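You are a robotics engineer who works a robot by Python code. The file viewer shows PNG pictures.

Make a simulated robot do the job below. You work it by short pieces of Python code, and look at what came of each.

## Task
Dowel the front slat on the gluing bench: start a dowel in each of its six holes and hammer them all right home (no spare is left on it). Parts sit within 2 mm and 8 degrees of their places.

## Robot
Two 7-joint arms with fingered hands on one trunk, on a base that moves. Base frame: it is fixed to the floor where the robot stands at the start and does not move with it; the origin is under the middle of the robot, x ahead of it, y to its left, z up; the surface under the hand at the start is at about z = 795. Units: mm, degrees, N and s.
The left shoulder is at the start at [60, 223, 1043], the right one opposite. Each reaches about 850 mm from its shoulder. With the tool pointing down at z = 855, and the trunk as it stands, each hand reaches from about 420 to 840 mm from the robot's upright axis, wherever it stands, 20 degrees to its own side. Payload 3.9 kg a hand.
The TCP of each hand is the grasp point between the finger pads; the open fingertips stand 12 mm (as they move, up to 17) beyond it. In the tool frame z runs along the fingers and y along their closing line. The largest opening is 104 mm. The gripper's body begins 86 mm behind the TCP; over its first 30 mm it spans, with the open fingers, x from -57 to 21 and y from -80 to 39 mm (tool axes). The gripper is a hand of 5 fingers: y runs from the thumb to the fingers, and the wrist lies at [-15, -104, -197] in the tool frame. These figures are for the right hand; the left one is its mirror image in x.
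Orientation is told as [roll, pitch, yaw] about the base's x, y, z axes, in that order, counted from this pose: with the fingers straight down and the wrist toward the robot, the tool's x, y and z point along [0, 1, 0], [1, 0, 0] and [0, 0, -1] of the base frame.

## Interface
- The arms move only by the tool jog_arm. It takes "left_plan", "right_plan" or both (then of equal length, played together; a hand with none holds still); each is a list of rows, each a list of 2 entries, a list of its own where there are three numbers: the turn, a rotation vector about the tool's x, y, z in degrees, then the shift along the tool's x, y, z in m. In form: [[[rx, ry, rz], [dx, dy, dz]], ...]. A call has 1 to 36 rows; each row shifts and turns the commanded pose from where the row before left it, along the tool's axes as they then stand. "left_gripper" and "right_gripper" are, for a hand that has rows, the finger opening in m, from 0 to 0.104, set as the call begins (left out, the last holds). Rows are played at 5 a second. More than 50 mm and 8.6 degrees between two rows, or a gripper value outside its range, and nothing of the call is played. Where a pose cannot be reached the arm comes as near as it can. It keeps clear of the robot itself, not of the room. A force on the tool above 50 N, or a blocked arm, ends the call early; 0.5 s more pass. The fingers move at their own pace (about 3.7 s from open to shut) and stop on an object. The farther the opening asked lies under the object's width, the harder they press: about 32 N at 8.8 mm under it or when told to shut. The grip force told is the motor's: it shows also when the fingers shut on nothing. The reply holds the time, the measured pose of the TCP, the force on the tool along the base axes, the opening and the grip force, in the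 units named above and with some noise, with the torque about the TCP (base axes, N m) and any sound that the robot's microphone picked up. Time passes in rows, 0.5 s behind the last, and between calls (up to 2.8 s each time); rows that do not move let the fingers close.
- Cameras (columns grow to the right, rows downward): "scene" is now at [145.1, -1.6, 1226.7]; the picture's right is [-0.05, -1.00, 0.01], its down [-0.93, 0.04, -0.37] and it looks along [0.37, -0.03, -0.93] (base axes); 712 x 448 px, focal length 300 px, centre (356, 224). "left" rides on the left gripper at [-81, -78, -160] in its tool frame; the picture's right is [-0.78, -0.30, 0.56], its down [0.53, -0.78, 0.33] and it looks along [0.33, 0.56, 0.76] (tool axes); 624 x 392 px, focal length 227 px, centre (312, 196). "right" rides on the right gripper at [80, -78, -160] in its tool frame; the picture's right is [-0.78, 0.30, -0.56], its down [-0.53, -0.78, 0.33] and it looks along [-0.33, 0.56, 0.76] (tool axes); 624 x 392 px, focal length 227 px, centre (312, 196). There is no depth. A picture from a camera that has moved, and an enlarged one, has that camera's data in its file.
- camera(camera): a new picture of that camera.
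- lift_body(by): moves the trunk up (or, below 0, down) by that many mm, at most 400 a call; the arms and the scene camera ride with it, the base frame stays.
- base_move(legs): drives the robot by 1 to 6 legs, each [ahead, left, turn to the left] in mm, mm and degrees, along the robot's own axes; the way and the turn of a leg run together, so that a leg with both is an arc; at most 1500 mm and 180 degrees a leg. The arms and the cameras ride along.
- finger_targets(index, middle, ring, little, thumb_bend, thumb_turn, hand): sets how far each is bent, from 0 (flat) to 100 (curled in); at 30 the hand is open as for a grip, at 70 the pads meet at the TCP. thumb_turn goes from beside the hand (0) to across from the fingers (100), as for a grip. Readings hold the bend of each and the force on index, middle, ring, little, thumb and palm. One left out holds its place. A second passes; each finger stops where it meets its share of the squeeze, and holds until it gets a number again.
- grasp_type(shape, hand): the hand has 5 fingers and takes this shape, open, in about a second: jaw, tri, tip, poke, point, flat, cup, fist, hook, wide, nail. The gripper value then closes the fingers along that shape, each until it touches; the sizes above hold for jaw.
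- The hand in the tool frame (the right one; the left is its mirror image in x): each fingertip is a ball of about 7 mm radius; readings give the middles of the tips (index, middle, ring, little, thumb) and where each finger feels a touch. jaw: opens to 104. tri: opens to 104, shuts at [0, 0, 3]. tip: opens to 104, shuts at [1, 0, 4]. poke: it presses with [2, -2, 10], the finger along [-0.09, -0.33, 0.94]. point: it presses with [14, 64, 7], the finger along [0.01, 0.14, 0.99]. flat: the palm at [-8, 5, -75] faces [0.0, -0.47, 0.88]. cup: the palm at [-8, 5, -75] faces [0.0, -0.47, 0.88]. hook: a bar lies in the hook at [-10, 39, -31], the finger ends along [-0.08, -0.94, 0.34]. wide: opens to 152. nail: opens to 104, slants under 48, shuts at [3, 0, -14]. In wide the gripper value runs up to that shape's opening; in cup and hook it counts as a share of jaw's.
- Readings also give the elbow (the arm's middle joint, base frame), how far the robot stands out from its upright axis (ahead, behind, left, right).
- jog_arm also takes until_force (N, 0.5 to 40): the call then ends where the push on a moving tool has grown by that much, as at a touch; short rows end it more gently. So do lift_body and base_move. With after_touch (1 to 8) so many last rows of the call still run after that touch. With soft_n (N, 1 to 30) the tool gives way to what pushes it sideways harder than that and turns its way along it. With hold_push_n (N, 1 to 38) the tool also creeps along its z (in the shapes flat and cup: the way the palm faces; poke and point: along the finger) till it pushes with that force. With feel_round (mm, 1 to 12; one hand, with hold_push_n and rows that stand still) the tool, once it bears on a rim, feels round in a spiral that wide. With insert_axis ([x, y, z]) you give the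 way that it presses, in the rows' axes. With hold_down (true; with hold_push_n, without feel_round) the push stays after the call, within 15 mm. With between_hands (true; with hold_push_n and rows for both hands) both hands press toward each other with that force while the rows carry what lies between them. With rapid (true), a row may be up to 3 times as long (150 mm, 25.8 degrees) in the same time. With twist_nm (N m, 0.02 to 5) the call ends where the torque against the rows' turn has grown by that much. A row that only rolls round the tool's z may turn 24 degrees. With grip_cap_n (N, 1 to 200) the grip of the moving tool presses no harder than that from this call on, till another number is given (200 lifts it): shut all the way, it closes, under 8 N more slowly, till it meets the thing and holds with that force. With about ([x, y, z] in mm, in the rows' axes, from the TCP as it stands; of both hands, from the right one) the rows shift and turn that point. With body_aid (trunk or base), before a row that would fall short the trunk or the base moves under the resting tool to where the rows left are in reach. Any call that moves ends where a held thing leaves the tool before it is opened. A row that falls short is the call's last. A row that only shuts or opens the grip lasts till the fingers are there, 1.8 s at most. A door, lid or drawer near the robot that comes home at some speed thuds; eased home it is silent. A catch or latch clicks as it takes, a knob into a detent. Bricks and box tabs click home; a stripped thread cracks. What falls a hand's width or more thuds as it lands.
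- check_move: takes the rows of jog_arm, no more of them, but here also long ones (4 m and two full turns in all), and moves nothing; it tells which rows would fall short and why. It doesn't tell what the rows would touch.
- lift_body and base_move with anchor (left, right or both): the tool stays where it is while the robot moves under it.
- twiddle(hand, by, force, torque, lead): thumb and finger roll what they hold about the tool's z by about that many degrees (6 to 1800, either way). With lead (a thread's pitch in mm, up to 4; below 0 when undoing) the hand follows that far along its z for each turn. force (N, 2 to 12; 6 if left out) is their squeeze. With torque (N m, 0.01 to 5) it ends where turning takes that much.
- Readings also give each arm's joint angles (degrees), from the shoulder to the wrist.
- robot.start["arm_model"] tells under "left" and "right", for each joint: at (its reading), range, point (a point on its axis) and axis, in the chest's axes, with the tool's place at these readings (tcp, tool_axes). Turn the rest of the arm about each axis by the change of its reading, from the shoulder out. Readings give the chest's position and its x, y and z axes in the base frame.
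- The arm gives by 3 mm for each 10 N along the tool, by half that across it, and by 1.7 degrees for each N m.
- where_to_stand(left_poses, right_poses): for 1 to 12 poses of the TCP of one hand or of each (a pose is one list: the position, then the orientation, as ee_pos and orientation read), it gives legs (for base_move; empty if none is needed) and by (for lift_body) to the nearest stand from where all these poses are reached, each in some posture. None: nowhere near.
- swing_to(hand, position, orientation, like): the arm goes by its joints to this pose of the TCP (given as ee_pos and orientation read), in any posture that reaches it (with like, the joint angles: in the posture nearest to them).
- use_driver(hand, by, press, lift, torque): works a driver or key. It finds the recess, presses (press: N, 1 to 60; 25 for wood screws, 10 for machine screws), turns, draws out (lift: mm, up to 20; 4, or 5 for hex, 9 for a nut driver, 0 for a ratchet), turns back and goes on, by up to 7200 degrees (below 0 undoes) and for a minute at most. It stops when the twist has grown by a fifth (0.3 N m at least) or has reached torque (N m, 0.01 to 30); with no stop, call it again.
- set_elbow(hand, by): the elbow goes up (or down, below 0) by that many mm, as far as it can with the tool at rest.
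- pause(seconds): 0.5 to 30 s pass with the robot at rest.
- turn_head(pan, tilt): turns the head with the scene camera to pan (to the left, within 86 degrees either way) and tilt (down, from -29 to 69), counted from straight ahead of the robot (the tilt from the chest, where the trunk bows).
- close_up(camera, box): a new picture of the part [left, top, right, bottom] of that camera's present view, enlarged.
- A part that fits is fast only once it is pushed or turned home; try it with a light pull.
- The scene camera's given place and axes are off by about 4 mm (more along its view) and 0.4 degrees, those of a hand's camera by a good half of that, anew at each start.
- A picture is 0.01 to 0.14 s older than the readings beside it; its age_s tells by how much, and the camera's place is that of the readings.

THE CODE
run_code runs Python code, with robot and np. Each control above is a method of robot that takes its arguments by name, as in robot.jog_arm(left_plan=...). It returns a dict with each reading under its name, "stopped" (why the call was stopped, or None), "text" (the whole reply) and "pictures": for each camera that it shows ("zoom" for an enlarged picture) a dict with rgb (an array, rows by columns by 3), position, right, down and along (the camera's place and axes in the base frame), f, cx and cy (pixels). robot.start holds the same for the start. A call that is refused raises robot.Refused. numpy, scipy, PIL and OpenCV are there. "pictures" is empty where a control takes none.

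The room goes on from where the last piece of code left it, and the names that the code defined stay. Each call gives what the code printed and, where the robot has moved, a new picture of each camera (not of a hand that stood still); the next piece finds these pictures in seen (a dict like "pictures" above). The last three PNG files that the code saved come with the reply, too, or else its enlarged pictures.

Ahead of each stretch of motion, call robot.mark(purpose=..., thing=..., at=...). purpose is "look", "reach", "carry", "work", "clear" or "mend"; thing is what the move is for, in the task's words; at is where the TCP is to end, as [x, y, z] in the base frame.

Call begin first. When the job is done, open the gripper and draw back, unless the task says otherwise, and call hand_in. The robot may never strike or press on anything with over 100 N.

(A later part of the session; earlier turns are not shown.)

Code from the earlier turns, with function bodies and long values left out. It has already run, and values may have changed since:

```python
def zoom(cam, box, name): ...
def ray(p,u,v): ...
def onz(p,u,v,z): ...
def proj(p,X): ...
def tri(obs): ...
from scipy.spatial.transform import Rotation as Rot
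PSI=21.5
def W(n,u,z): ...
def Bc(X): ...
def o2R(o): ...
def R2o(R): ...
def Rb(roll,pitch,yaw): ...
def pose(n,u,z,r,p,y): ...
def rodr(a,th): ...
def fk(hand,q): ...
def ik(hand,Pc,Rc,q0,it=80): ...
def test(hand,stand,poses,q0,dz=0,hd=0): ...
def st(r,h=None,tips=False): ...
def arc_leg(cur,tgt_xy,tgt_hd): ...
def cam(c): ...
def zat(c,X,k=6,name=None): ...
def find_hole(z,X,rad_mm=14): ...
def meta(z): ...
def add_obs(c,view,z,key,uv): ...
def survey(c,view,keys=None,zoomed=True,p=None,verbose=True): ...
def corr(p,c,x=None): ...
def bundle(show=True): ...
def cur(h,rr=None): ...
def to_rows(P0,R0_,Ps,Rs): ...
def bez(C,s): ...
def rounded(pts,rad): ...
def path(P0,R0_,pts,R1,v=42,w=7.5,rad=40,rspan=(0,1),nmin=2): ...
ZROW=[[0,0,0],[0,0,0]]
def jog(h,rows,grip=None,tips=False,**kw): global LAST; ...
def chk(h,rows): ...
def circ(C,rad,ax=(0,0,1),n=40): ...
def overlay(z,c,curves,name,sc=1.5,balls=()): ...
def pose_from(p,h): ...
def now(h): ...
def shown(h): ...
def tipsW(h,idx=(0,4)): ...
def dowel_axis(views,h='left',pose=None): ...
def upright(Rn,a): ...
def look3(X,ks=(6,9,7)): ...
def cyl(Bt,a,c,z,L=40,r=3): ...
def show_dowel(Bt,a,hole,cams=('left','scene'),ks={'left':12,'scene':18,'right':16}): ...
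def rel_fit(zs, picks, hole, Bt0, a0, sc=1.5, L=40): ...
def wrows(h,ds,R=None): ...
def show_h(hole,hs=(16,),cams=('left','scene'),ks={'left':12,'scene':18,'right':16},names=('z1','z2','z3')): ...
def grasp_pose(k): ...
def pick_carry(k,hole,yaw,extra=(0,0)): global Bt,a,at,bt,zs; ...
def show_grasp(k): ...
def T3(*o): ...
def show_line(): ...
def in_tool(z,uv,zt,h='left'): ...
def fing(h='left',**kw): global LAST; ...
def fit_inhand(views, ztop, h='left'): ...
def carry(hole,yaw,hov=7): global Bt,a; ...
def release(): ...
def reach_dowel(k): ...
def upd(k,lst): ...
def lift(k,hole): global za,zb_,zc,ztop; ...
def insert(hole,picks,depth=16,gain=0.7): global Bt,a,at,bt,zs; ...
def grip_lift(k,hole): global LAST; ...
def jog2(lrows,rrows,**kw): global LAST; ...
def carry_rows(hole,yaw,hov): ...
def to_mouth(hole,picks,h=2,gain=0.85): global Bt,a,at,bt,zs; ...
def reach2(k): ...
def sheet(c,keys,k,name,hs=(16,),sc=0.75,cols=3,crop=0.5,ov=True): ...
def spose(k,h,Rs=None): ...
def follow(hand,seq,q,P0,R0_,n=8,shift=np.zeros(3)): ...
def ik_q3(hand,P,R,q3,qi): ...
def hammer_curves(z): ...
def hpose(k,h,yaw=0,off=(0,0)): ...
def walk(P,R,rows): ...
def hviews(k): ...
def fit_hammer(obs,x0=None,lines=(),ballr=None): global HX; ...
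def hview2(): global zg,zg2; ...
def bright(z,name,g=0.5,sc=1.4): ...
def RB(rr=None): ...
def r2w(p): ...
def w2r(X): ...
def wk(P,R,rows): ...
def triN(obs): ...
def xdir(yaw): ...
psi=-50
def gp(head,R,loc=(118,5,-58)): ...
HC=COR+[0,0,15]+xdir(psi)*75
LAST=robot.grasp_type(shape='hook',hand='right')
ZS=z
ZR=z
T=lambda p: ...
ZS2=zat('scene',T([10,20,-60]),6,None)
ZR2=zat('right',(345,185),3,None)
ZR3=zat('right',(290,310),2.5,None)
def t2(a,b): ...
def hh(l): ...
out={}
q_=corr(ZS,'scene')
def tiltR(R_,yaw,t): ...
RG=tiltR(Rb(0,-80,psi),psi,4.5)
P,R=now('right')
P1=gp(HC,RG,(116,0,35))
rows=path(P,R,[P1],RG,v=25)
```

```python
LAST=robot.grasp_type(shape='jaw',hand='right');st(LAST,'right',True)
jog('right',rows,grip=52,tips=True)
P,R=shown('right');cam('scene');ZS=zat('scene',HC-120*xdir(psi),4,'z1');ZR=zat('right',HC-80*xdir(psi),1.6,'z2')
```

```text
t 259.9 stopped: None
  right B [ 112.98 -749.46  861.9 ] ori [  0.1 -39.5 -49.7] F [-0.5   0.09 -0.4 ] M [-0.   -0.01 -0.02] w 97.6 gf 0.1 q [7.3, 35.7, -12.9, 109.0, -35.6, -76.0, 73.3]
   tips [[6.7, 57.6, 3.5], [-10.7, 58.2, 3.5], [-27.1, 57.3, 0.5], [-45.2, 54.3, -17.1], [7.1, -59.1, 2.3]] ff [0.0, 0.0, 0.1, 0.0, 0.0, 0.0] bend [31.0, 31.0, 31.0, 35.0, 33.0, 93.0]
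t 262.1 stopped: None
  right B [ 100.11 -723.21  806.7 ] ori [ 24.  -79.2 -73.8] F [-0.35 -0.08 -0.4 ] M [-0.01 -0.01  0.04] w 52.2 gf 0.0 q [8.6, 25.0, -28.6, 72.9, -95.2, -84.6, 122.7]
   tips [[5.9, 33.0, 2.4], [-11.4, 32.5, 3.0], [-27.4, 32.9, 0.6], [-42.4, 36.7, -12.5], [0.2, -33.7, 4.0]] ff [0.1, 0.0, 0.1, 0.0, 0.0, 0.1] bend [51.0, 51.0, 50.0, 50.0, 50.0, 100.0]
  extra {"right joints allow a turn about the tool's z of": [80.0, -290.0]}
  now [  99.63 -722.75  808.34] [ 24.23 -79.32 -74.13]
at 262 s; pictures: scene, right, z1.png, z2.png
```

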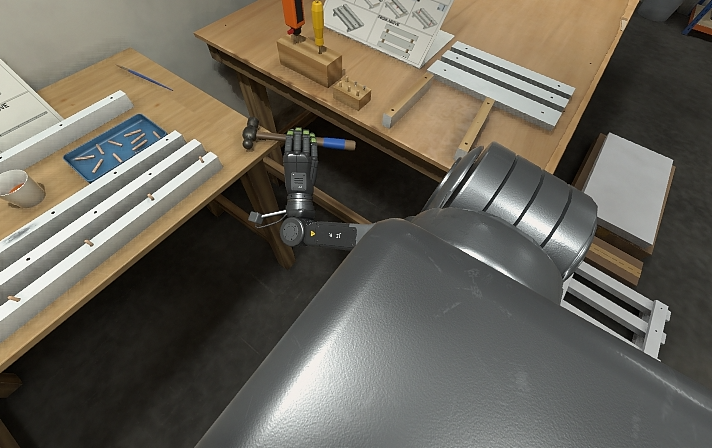

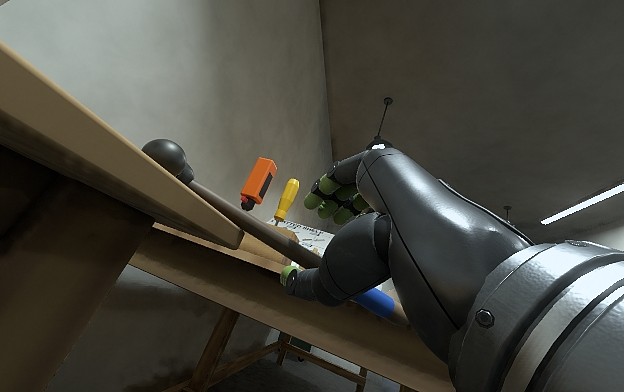

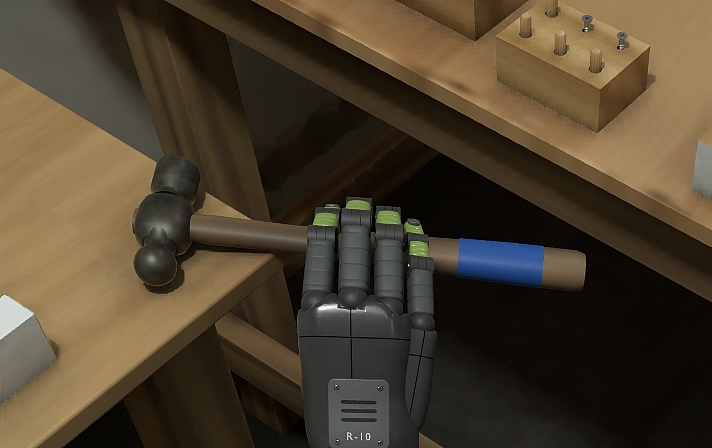

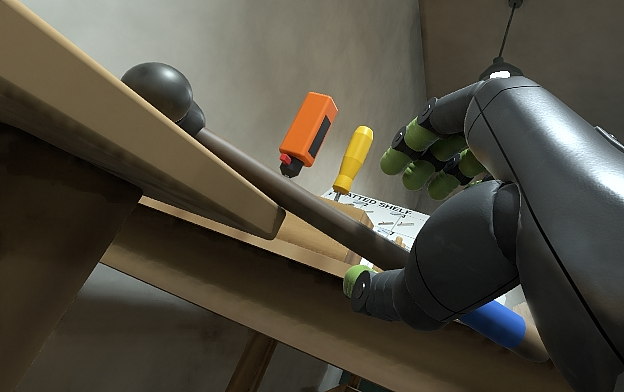

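```python
def plane(z_,pts):
    q=corr(z_,z_['cam']);ds=np.array([ray(q,*p)[1] for p in pts]);n=np.linalg.svd(ds)[2][-1];return np.array(q['position']),n
def isect(p1,p2,P,R,xs):
    out=[]
    for x in xs:
        A=np.array([p1[1],p2[1],R[:,0]]);b=np.array([p1[1]@p1[0],p2[1]@p2[0],R[:,0]@P+x]);out.append(np.linalg.solve(A,b))
    return out
pa=plane(ZS,[(200,229.5),(300,239),(460,258.5),(542,266.5)]);pb=plane(ZR,[(205,139),(300,202),(390,257),(520,333)])
Xs=isect(pa,pb,P,R,[116,0,-50])
for X in Xs: print(Bc(X),(X-P)@R)
X,e=t2((ZS,(156,264),1),(ZR,(157,93),1));print('ball',Bc(X),(X-P)@R,e)
X,e=t2((ZS,(282,258),1),(ZR,(285,210),1));print('corner',Bc(X),(X-P)@R,e)
X,e=t2((ZS,(322,238),1),(ZR,(432,117),1));print('iPIP',(X-P)@R,e)
tips=[P+R@np.array(t) for t in LAST['right_fingertips']]
overlay(ZS,'scene',[np.array([Xs[0],Xs[2]])],'z1',balls=tips);overlay(ZR,'right',[np.array([Xs[0],Xs[2]])],'z2',balls=tips);
```

```text
[ 212.01 -676.41  812.21] [116.     1.23  36.51]
[ 119.12 -745.07  798.84] [-0.   -4.37 30.81]
[  79.09 -774.66  793.08] [-50.    -6.79  28.35]
ball [ 190.62 -650.16  811.47] [116.27  -5.25   3.27] [1.44, 1.44]
corner [ 149.06 -714.22  793.45] [ 42.2  -13.65  27.75] [0.96, 0.96]
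iPIP [ 10.09  44.35 -33.94] [1.4, 1.4]
at 262 s; pictures: z1.png, z2.png
```

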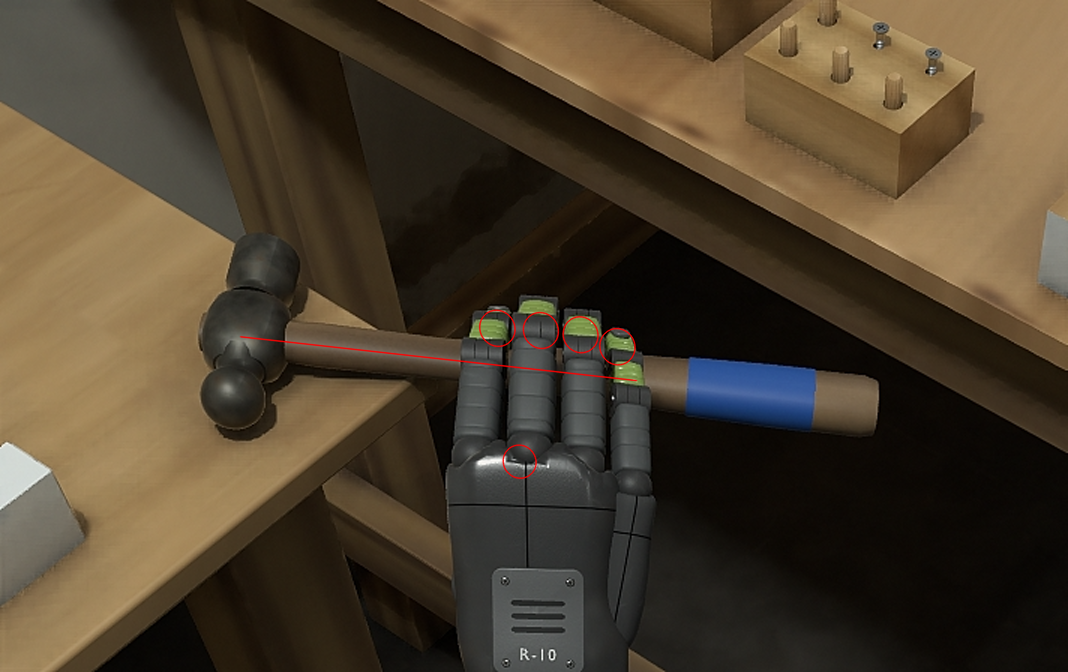

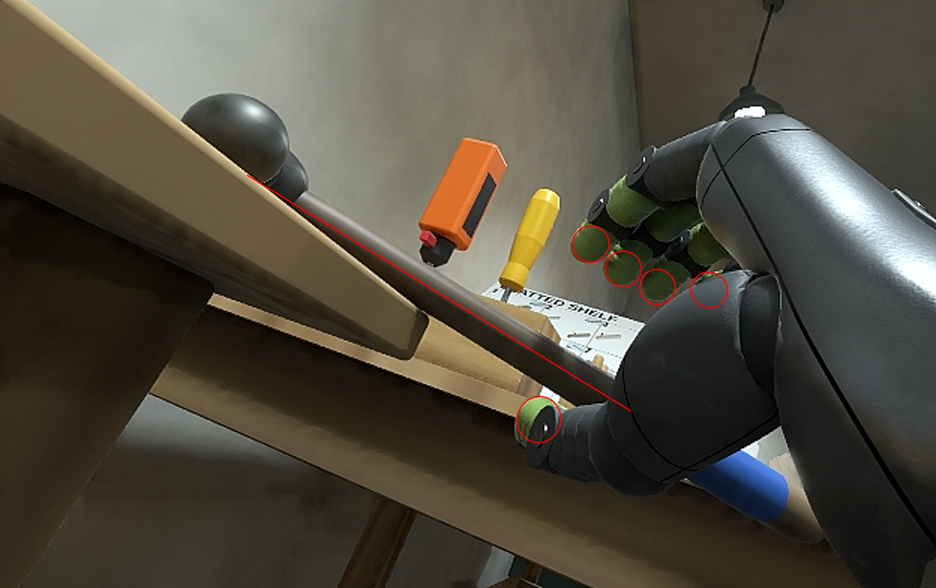

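```python
robot.mark(purpose='reach',thing='hammer',at=(P+R@[7,-12,88]).tolist())
def trows(ds): return [[[0,0,0],(np.array(d,float)/1000).tolist()] for d in ds]
rows=trows([[1,-1,6],[2,-2,14],[2,-1.5,14],[1,-1,14],[1,-2,14],[0,-2.5,11],[0,-1.5,7],[0,-.5,3]]);chk('right',rows)
jog('right',rows,tips=True)
P,R=shown('right');cam('scene');ZS=zat('scene',HC-120*xdir(psi),4,'z1');ZR=zat('right',(330,200),2,None);bright(ZR,'z2')
```

```text
8 every row is in reach
right fingertips at the last pose, as now bent (base frame): [[441.0, -669.0, 814.0], [432.0, -684.0, 812.0], [422.0, -696.0, 813.0], [405.0, -704.0, 816.0], [430.0, -664.0, 748.0]]
t 264.0 stopped: None
  right B [ 157.31 -778.53  781.1 ] ori [ 23.7 -79.1 -73.6] F [ 0.41 -0.05 -0.1 ] M [ 0.03  0.03 -0.04] w 52.2 gf 0.1 q [21.9, 22.9, -29.7, 47.4, -95.7, -80.0, 137.2]
   tips [[5.9, 33.0, 2.4], [-11.4, 32.5, 3.0], [-27.4, 32.9, 0.6], [-42.4, 36.7, -12.5], [0.2, -33.7, 4.0]] ff [0.1, 0.0, 0.0, 0.1, 0.1, 0.1] bend [51.0, 51.0, 50.0, 50.0, 50.0, 100.0]
  extra {"right joints allow a turn about the tool's z of": [50.0, -330.0]}
  now [ 155.98 -779.66  782.9 ] [ 24.49 -79.31 -74.42]
at 264 s; pictures: scene, right, z1.png, z2.png
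```

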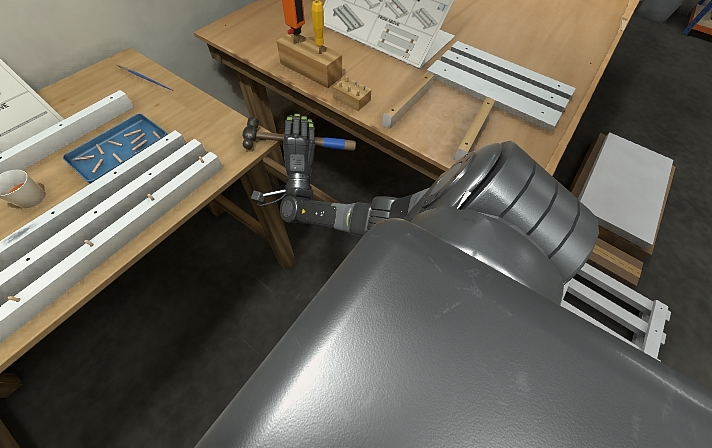

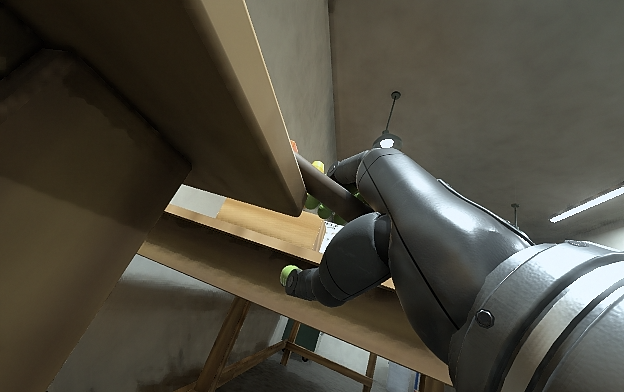

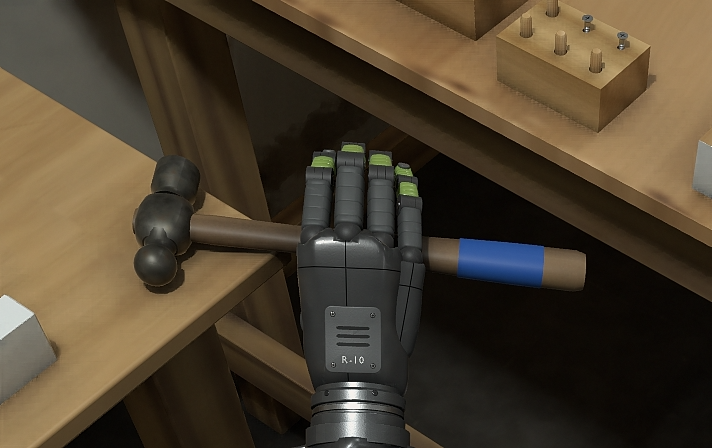

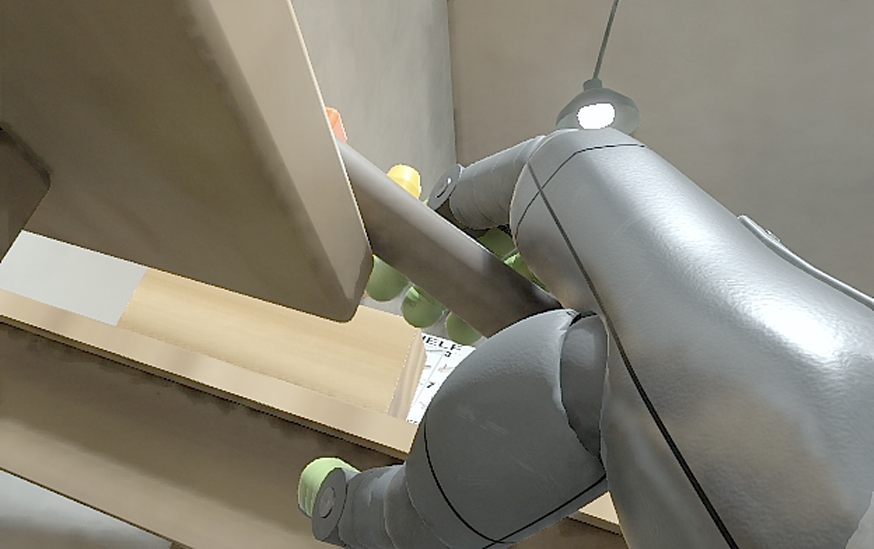

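```python
jog('right',trows([[0,-1,2.3],[0,-1,2.3]]),tips=True)
fing('right',index=80,middle=80,ring=80,little=78)
P,R=shown('right');cam('scene');ZS=zat('scene',HC-120*xdir(psi),4,'z1');ZR=zat('right',(330,200),2,None);bright(ZR,'z2')
print([(X-P)@R for X in Xs])
```

```text
t 264.8 stopped: None
  right B [ 160.51 -782.15  777.6 ] ori [ 23.3 -79.1 -73.1] F [0.02 0.32 0.6 ] M [-0.01  0.04 -0.02] w 52.2 gf 0.2 q [22.9, 22.6, -29.9, 45.1, -95.9, -79.9, 138.5]
   tips [[5.9, 33.0, 2.4], [-11.4, 32.5, 3.0], [-27.4, 32.9, 0.6], [-42.4, 36.7, -12.5], [0.2, -33.7, 4.0]] ff [0.0, 0.0, 0.0, 0.0, 0.0, 0.0] bend [51.0, 51.0, 50.0, 50.0, 50.0, 100.0]
  extra {"right joints allow a turn about the tool's z of": [50.0, -330.0]}
t 266.0 stopped: None
  right B [ 159.29 -783.07  779.2 ] ori [ 22.6 -79.  -72.4] F [-1.36  0.1   1.8 ] M [0.04 0.16 0.08] w 13.8 gf 0.8 q [22.7, 22.7, -29.8, 45.7, -95.7, -79.6, 138.1]
   tips [[5.2, -11.4, -14.7], [-9.4, -8.6, -16.0], [-25.7, -11.0, -20.3], [-35.4, -9.1, -23.2], [-0.7, -34.0, 3.0]] ff [0.1, 0.0, 0.0, 2.1, 0.0, 0.0] bend [80.0, 80.0, 80.0, 79.0, 58.0, 100.0]
  extra {'left_mean force': [-0.13, -0.07, -0.02], 'right_mean force': [-0.2, -0.26, 0.81], 'right_touch': [None, None, None, [-47.9, 11.8, -58.5], None]}
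  now [ 158.95 -782.23  779.66] [ 23.14 -78.96 -73.1 ]
[array([110.52,  15.5 , -51.14]), array([ -5.48,   9.8 , -56.65]), array([-55.48,   7.33, -59.02])]
at 266 s; pictures: scene, right, z1.png, z2.png
```

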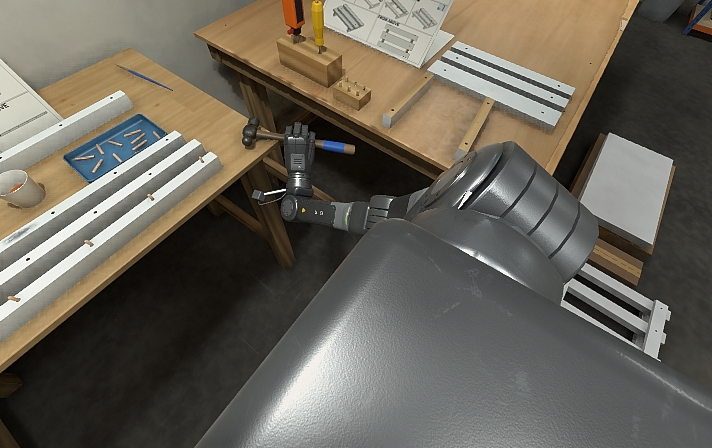

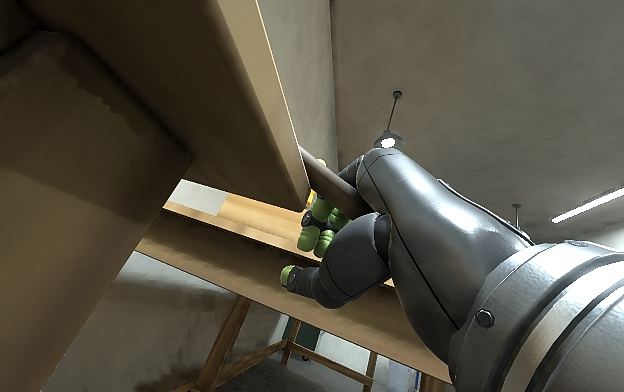

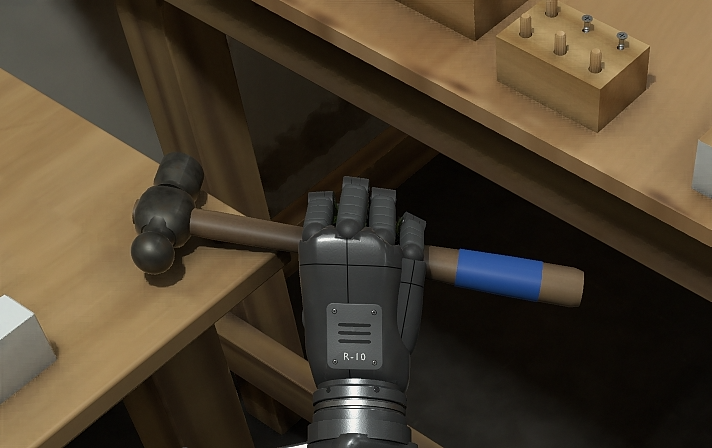

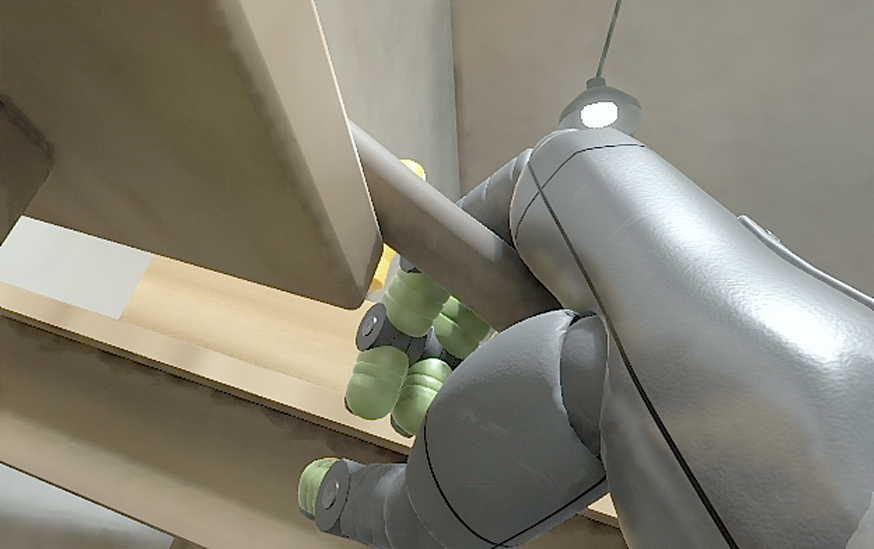

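```python
rows=[[[0,0,-2.5],[0,0,0]]]*3
jog('right',rows,about=[15,10,-57],tips=True)
fing('right',index=100,middle=100,ring=100)
P,R=shown('right');cam('scene');ZS=zat('scene',HC-120*xdir(psi),4,'z1');ZR=zat('right',(330,200),2,None);bright(ZR,'z2')
```

```text
t 267.2 stopped: None
  right B [ 158.05 -783.22  779.7 ] ori [-17.5 -79.6 -31.5] F [-0.8  -0.65  0.1 ] M [-0.    0.02  0.05] w 13.3 gf 0.2 q [20.5, 25.5, -31.0, 49.6, -96.6, -77.1, 132.1]
   tips [[5.2, -11.9, -14.5], [-8.7, -10.2, -15.6], [-25.7, -11.0, -20.3], [-37.2, -5.6, -23.8], [-0.7, -34.0, 3.0]] ff [0.2, 0.0, 0.0, 0.0, 0.0, 0.1] bend [80.0, 80.0, 80.0, 78.0, 58.0, 100.0]
  extra {"right joints allow a turn about the tool's z of": [50.0, -320.0]}
t 268.5 stopped: None
  right B [ 158.03 -783.54  779.2 ] ori [-17.3 -79.6 -31.7] F [0.91 0.39 0.9 ] M [-0.01 -0.01  0.01] w 27.6 gf 0.3 q [20.5, 25.5, -31.0, 49.5, -96.5, -77.0, 132.1]
   tips [[4.5, -15.0, -35.2], [-9.4, -15.9, -46.5], [-23.5, -20.2, -51.7], [-36.0, -5.6, -23.6], [0.4, -33.7, 3.3]] ff [0.1, 0.0, 0.0, 0.0, 0.0, 0.1] bend [88.0, 94.0, 94.0, 78.0, 45.0, 100.0]
  extra {'left_mean force': [0.02, 0.06, -0.05], 'right_mean force': [0.35, 0.06, 0.99]}
  now [ 156.71 -784.01  780.68] [-17.08 -79.67 -32.12]
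at 269 s; pictures: scene, right, z1.png, z2.png
```

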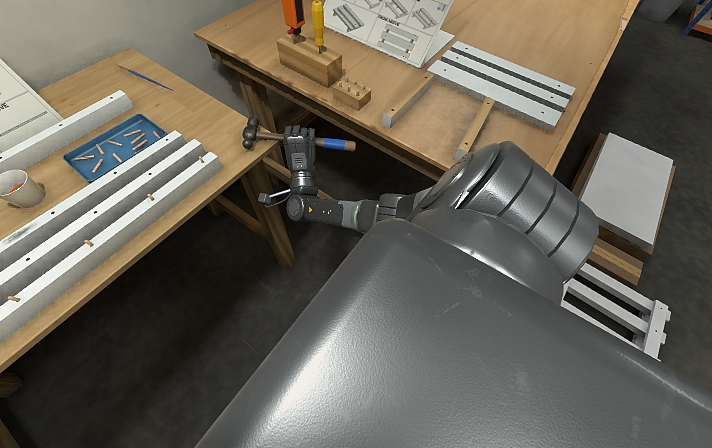

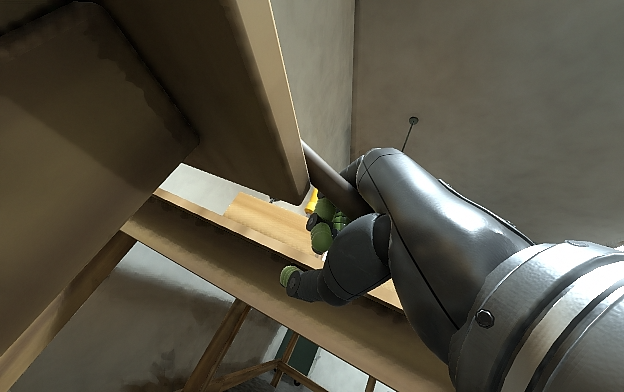

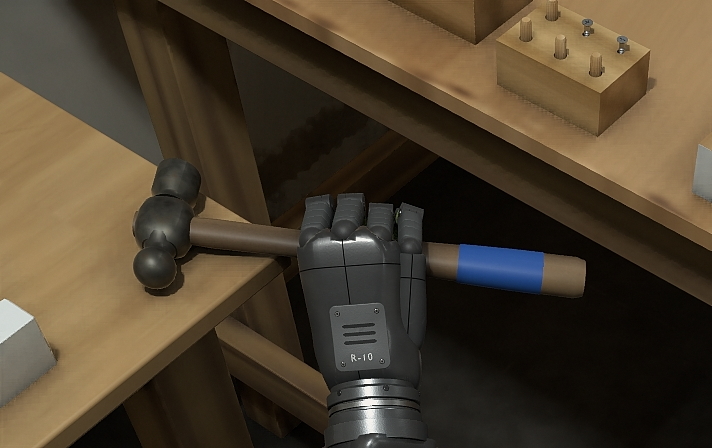

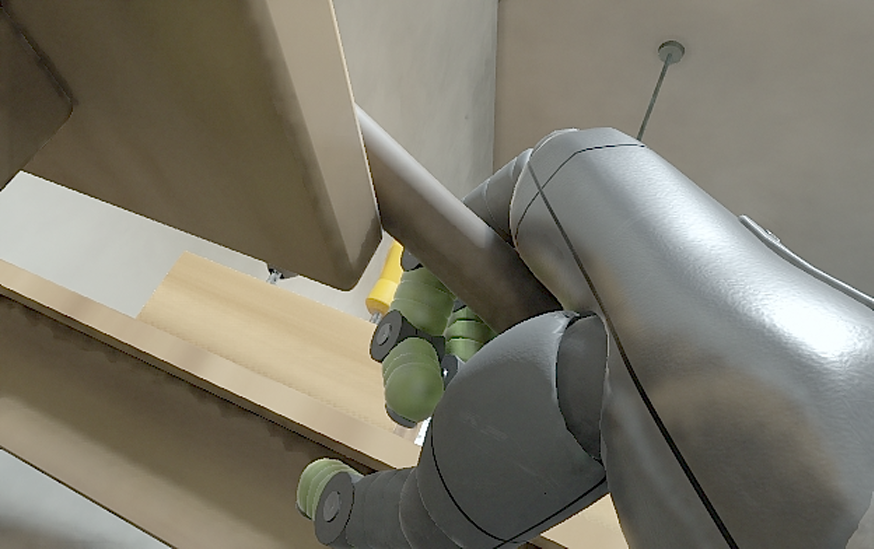

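```python
fing('right',index=100,middle=100,ring=100,little=100)
P,R=shown('right');cam('scene');ZS=zat('scene',HC-120*xdir(psi),4,'z1');ZR=zat('right',(330,200),2,None);bright(ZR,'z2')
```

```text
t 269.9 stopped: None
  right B [ 158.67 -784.65  779.8 ] ori [-17.5 -79.9 -31.6] F [ 0.97 -0.27 -2.1 ] M [-0.09 -0.08  0.01] w 48.7 gf 12.3 q [20.7, 25.4, -31.1, 49.1, -96.7, -77.3, 132.4]
   tips [[5.3, -5.5, -53.8], [-10.3, -5.5, -58.0], [-25.2, -8.9, -64.8], [-32.2, -19.7, -48.7], [0.4, -33.7, 3.3]] ff [1.8, 2.9, 10.0, 9.5, 0.0, 0.0] bend [98.0, 100.0, 100.0, 91.0, 43.0, 100.0]
  extra {'left_mean force': [-0.09, 0.19, 0.1], 'right_mean force': [0.58, 0.19, 0.25], 'right_touch': [[11.4, 17.6, -54.6], [-11.1, -0.8, -59.3], [-26.1, -5.1, -61.7], [-45.3, 9.4, -60.2], None]}
  now [ 158.11 -782.65  781.18] [-17.5  -79.8  -31.65]
at 270 s; pictures: scene, right, z1.png, z2.png
```

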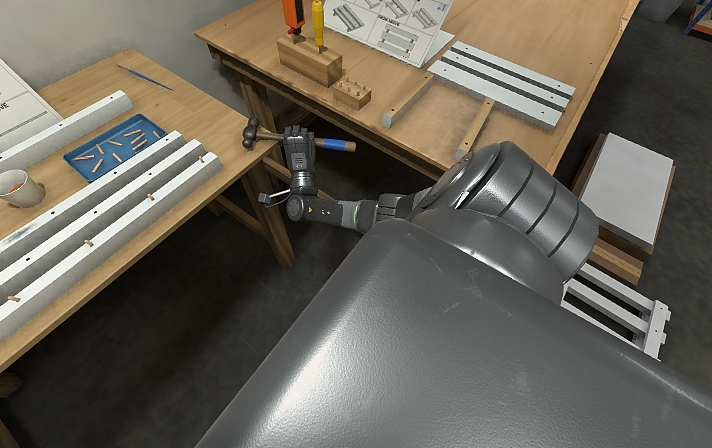

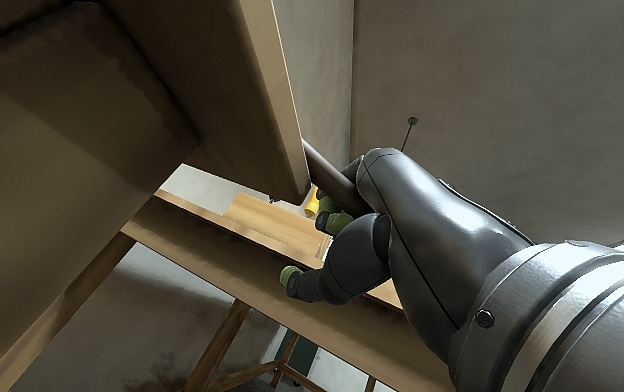

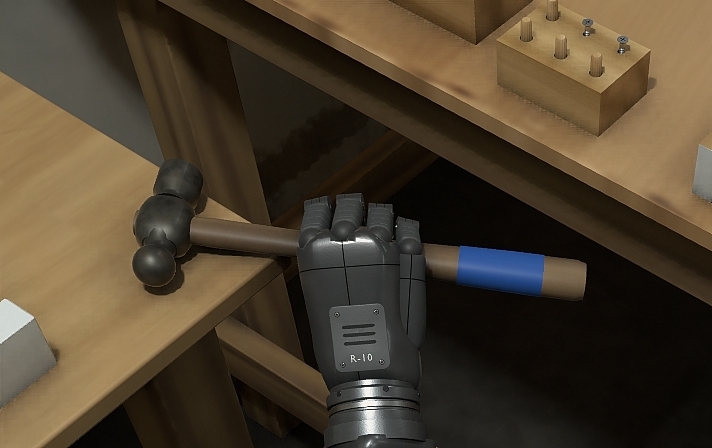

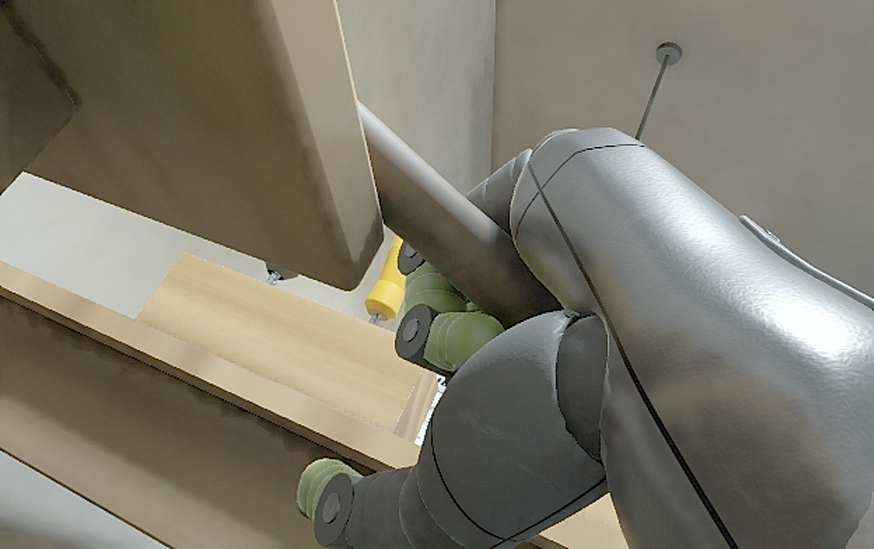

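```python
robot.mark(purpose='carry',thing='hammer',at=W(100,-590,880).tolist())
jog('right',wrows('right',[W(-1,0,4),W(-1,0,8),W(-1,0,8),W(0,0,4)])+[ZROW]*2,tips=True)
P,R=shown('right');cam('scene');ZS=zat('scene',HC-120*xdir(psi),4,'z1');ZR=zat('right',(330,170),2,None);bright(ZR,'z2')
```

```text
t 272.4 stopped: None
  right B [ 154.71 -784.6   804.2 ] ori [-20.6 -79.8 -28.5] F [-0.43  0.28 -0.1 ] M [-0.39  0.09 -0.01] w 51.5 gf 11.6 q [17.6, 28.4, -29.6, 58.5, -94.9, -75.8, 126.4]
   tips [[7.0, -3.5, -56.1], [-7.1, -6.0, -55.2], [-25.2, -9.9, -63.9], [-33.9, -16.8, -67.7], [0.4, -33.7, 3.3]] ff [6.4, 0.3, 6.6, 6.9, 0.0, 3.7] bend [99.0, 98.0, 100.0, 100.0, 41.0, 100.0]
  extra {'left_mean force': [-0.01, -0.14, -0.03], 'right_mean force': [0.02, -0.12, -0.83], 'right_touch': [[7.2, 0.4, -59.5], [-7.3, -1.4, -58.9], [-26.2, -6.7, -64.7], [-45.3, 8.1, -66.8], None], "right joints allow a turn about the tool's z of": [70.0, -320.0]}
  now [ 155.62 -783.79  805.35] [-20.68 -79.85 -28.54]
at 272 s; pictures: scene, right, z1.png, z2.png
```

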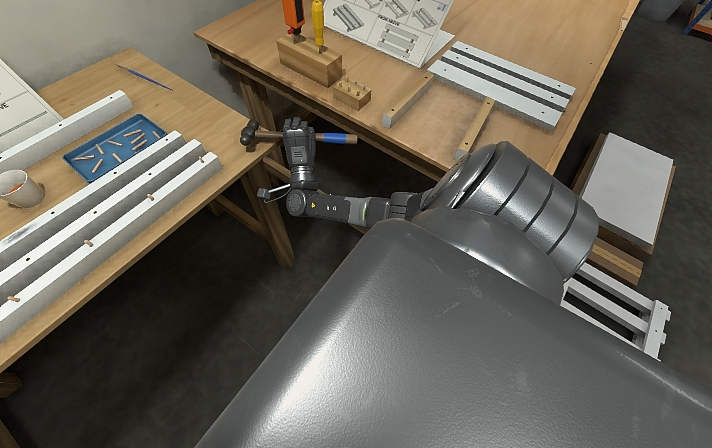

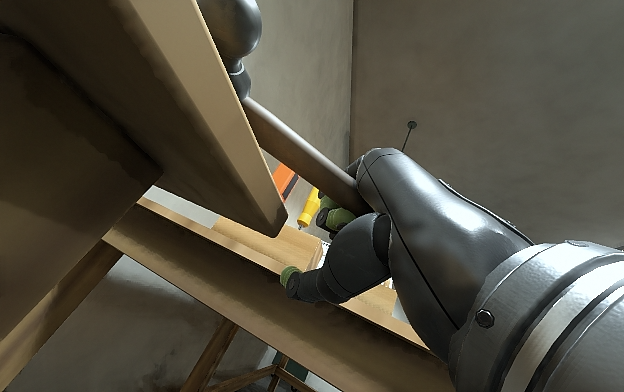

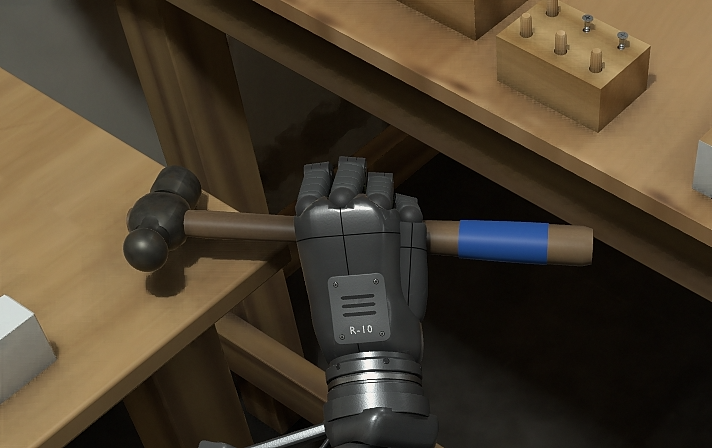

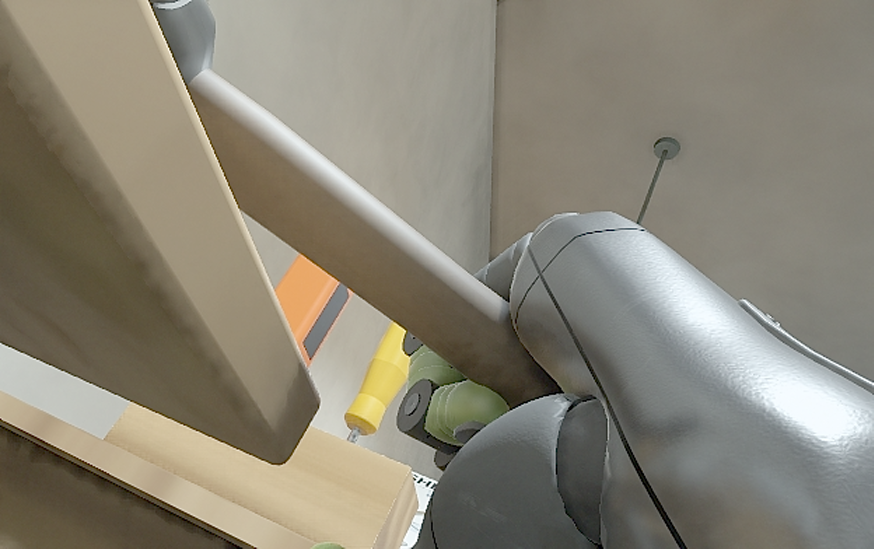

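```python
GL=np.array([0,8,-58.])
def hpath(P,R,pts,R1,loc=GL,**kw):
    # path of the tool point loc; returns rows for the TCP
    G=P+R@loc;rows=path(G,R,pts,R1,**kw);w_=walk(G,R,rows)
    return to_rows(P,R,[g-r@loc for g,r in w_],[r for g,r in w_])
G=P+R@GL
R1=Rot.from_rotvec(np.radians(35)*xdir(psi)).as_matrix()@R;print(R2o(R1)-[0,0,PSI])
rows=hpath(P,R,[G+[0,0,50]],R1,v=12,w=7,rspan=(.15,1));chk('right',rows)
jog('right',rows+[ZROW]*2,tips=True)
P,R=shown('right');cam('scene');ZS=zat('scene',P+R@GL,4,'z1');ZR=zat('right',(270,110),1.6,None);bright(ZR,'z2')
```

```text
[ -3.29 -45.42 -44.73]
9 every row is in reach
right fingertips at the last pose, as now bent (base frame): [[379.0, -637.0, 863.0], [373.0, -650.0, 861.0], [357.0, -662.0, 865.0], [346.0, -667.0, 863.0], [394.0, -654.0, 800.0]]
t 274.9 stopped: None
  right B [ 142.53 -767.76  826.  ] ori [ -3.  -45.2 -44.9] F [-0.41  0.05 -3.8 ] M [-0.38 -0.    0.01] w 52.9 gf 20.2 q [8.6, 33.9, -14.8, 96.5, -45.6, -64.8, 80.7]
   tips [[5.7, -4.8, -57.5], [-9.8, -5.8, -58.2], [-24.2, -11.2, -61.5], [-34.9, -17.8, -70.7], [0.4, -33.7, 3.3]] ff [1.5, 2.9, 16.4, 4.5, 2.7, 11.2] bend [100.0, 100.0, 100.0, 100.0, 41.0, 100.0]
  extra {'left_mean force': [-0.21, 0.1, 0.1], 'right_mean force': [0.48, 0.14, -4.24], 'right_touch': [[5.3, -7.6, -63.8], [-10.2, -4.8, -62.2], [-24.6, -9.1, -63.4], [-46.1, 7.3, -65.2], [9.4, -18.0, -77.6]], "right joints allow a turn about the tool's z of": [300.0, -300.0]}
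  now [ 143.04 -767.98  827.36] [ -2.98 -45.26 -45.05]
at 275 s; pictures: scene, right, z1.png, z2.png
```

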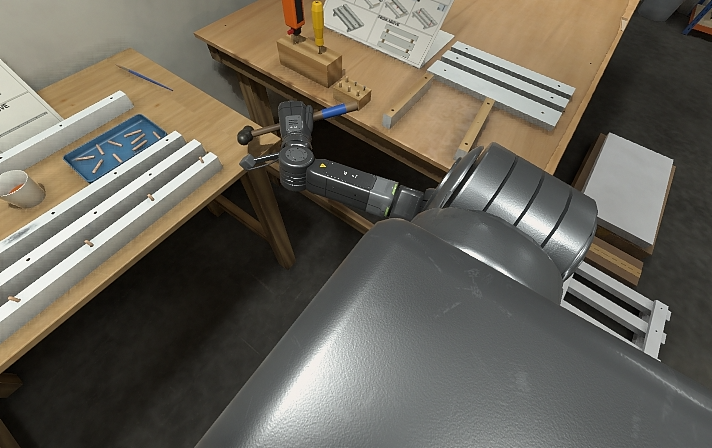

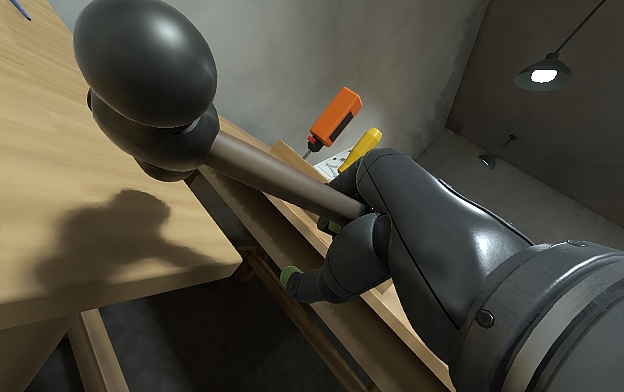

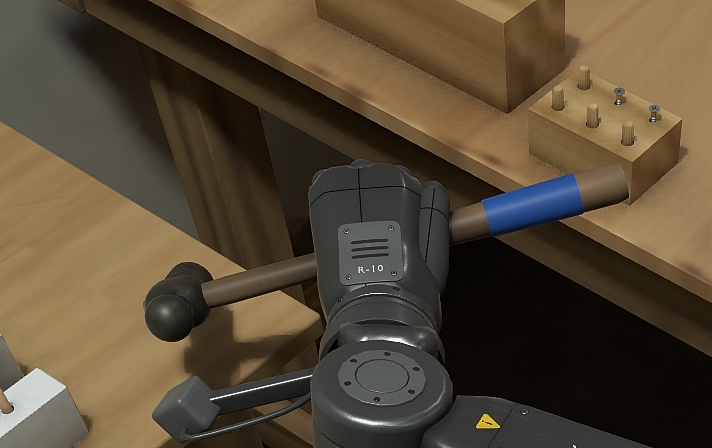

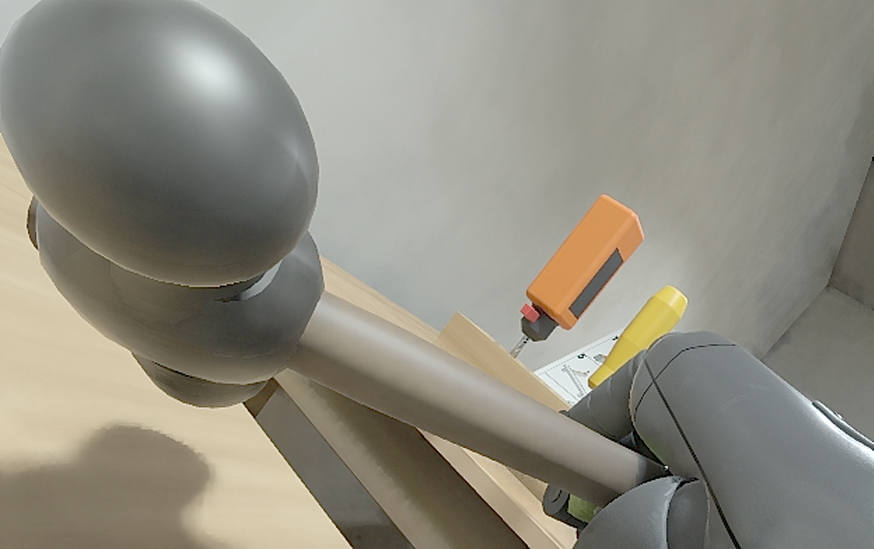

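```python
def sphere_from_outline(z_,pts,s=1):
    q=corr(z_,z_['cam']);ds=np.array([ray(q,p[0]/s,p[1]/s)[1] for p in pts]);ds/=np.linalg.norm(ds,axis=1)[:,None]
    a=np.linalg.lstsq(ds,np.ones(len(ds)),rcond=None)[0];c=1/np.linalg.norm(a);return np.array(q['position']),a*c,np.sqrt(1-c*c)
o,d,sn=sphere_from_outline(ZR,[(0,80),(30,180),(120,262),(210,286),(295,250),(318,180),(280,70),(200,5)],1.4)
print('sin',sn,[(o+d*r/sn-P)@R for r in (11.7,12.5)])
uvb=proj(corr(ZR,'right'),o+d*50)
x0=np.r_[110,-30,-70,Rot.from_matrix(np.array([[.95,-.3,0],[0,0,-1],[.3,.95,0]]).T).as_rotvec()]
fit_hammer([(ZR,'ball',uvb),(ZS,'ball',(170,316)),(ZS,'butt',(626,183))],x0,lines=[(ZR,(310/1.4,328/1.4)),(ZR,(560/1.4,448/1.4)),(ZS,(205,294)),(ZS,(312,267))])
```

```text
sin 0.18593220750172657 [array([ 102.17,  -41.66, -113.36]), array([ 103.77,  -39.13, -110.26])]
head [105.64 -27.55 -73.2 ] handle dir [ 0.99 -0.16  0.03] face dir [0.02 0.26 0.97] face [106.49 -14.5  -24.22] res [ 0.6  0.4 -1.9  0.8 -0.3  0.2  0.  -0.3  0.5 -0. ]
axis at x=5,-45 [array([  5.  , -10.86, -75.91]), array([-45.  ,  -2.57, -77.25])]
face world [ 202.63 -675.36  830.18] face dir world [ 0.59 -0.64 -0.5 ] handle world [ 0.65  0.74 -0.17]
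at 275 s; pictures: none, as the robot has not moved
```

```python
fing('right',thumb_bend=78,thumb_turn=100)
P,R=shown('right');cam('scene');ZS=zat('scene',P+R@GL,4,'z1');ZR=zat('right',(240,110),1.6,None);overlay(ZR,'right',hammer_curves(ZR),'z2');
```

```text
t 275.8 stopped: None
  right B [ 142.44 -767.72  826.1 ] ori [ -2.9 -45.1 -44.9] F [ 0.22  0.02 -5.  ] M [-0.36  0.06  0.  ] w 47.6 gf 19.5 q [8.6, 33.9, -14.8, 96.6, -45.6, -64.8, 80.6]
   tips [[5.4, -5.9, -58.0], [-10.1, -8.0, -57.2], [-25.0, -9.7, -62.6], [-33.8, -16.9, -70.1], [3.3, -14.9, 4.6]] ff [4.0, 1.1, 14.9, 4.6, 3.7, 11.3] bend [100.0, 100.0, 100.0, 100.0, 38.0, 96.0]
  extra {'left_mean force': [-0.05, 0.05, -0.03], 'right_mean force': [-0.07, 0.13, -4.22], 'right_touch': [[5.3, -4.9, -63.3], [-10.3, -7.1, -63.1], [-24.9, -8.3, -63.1], [-46.5, 6.5, -65.5], [12.0, -14.3, -73.2]]}
  now [ 142.9  -767.93  827.46] [ -3.   -45.22 -45.04]
at 276 s; pictures: scene, right, z1.png, z2.png
```

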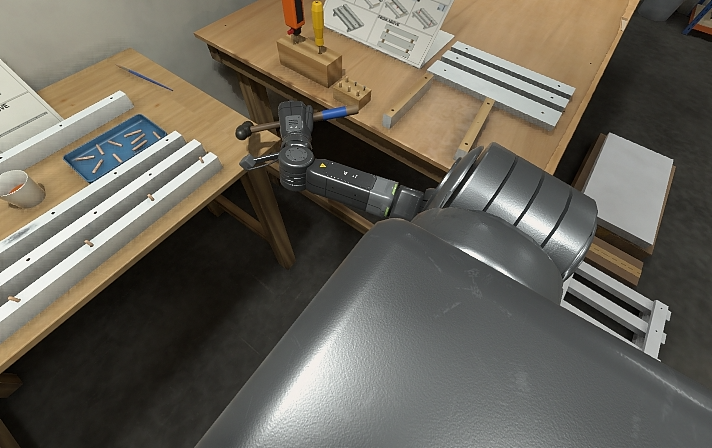

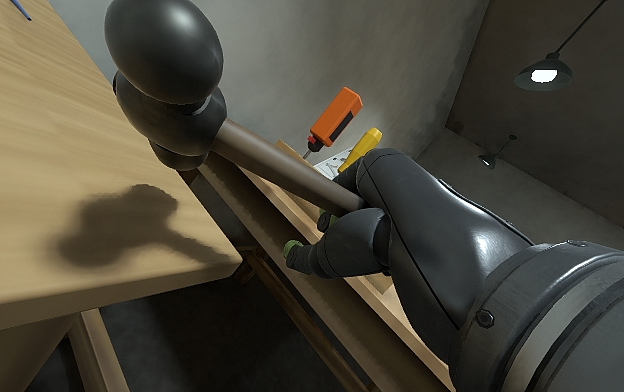

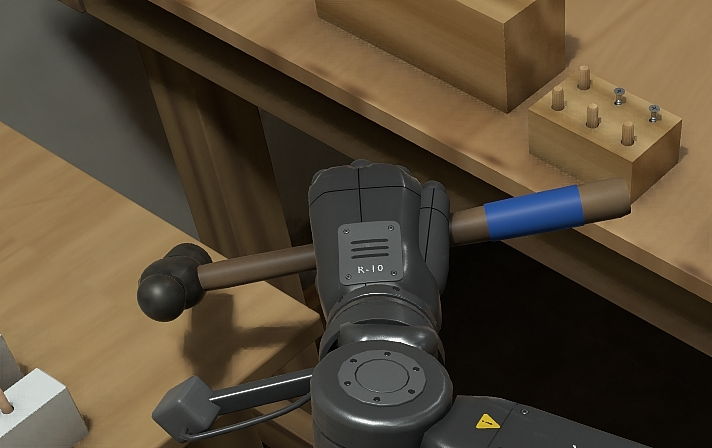

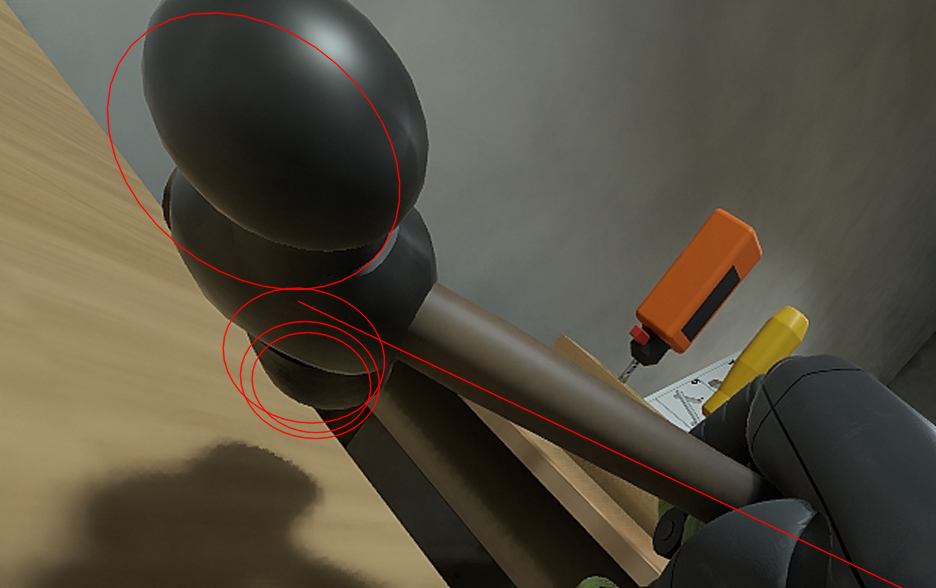

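```python
fing('right',thumb_bend=92)
P,R=shown('right');cam('scene');ZS=zat('scene',P+R@GL,4,'z1');ZR=zat('right',(240,110),1.6,None);overlay(ZR,'right',hammer_curves(ZR),'z2');
```

```text
t 277.1 stopped: None
  right B [ 142.4  -767.82  826.2 ] ori [ -3.  -45.1 -44.9] F [ 0.26  0.11 -4.1 ] M [-0.44  0.01  0.04] w 50.2 gf 23.7 q [8.6, 33.9, -14.8, 96.6, -45.6, -64.8, 80.7]
   tips [[6.2, -7.4, -57.7], [-10.6, -6.6, -57.2], [-25.5, -11.0, -61.6], [-33.8, -16.9, -70.1], [-4.1, -35.7, 0.0]] ff [5.9, 0.9, 18.9, 6.1, 3.9, 11.4] bend [100.0, 100.0, 99.0, 100.0, 44.0, 100.0]
  extra {'left_mean force': [-0.11, -0.09, -0.07], 'right_mean force': [-0.08, -0.2, -4.39], 'right_touch': [[3.9, -10.1, -63.3], [-10.1, -5.2, -63.3], [-25.5, -9.1, -62.7], [-46.1, 6.8, -65.3], [9.8, -18.9, -78.6]]}
  now [ 142.83 -768.1   827.52] [ -2.98 -45.29 -45.04]
at 277 s; pictures: scene, z1.png, z2.png
```

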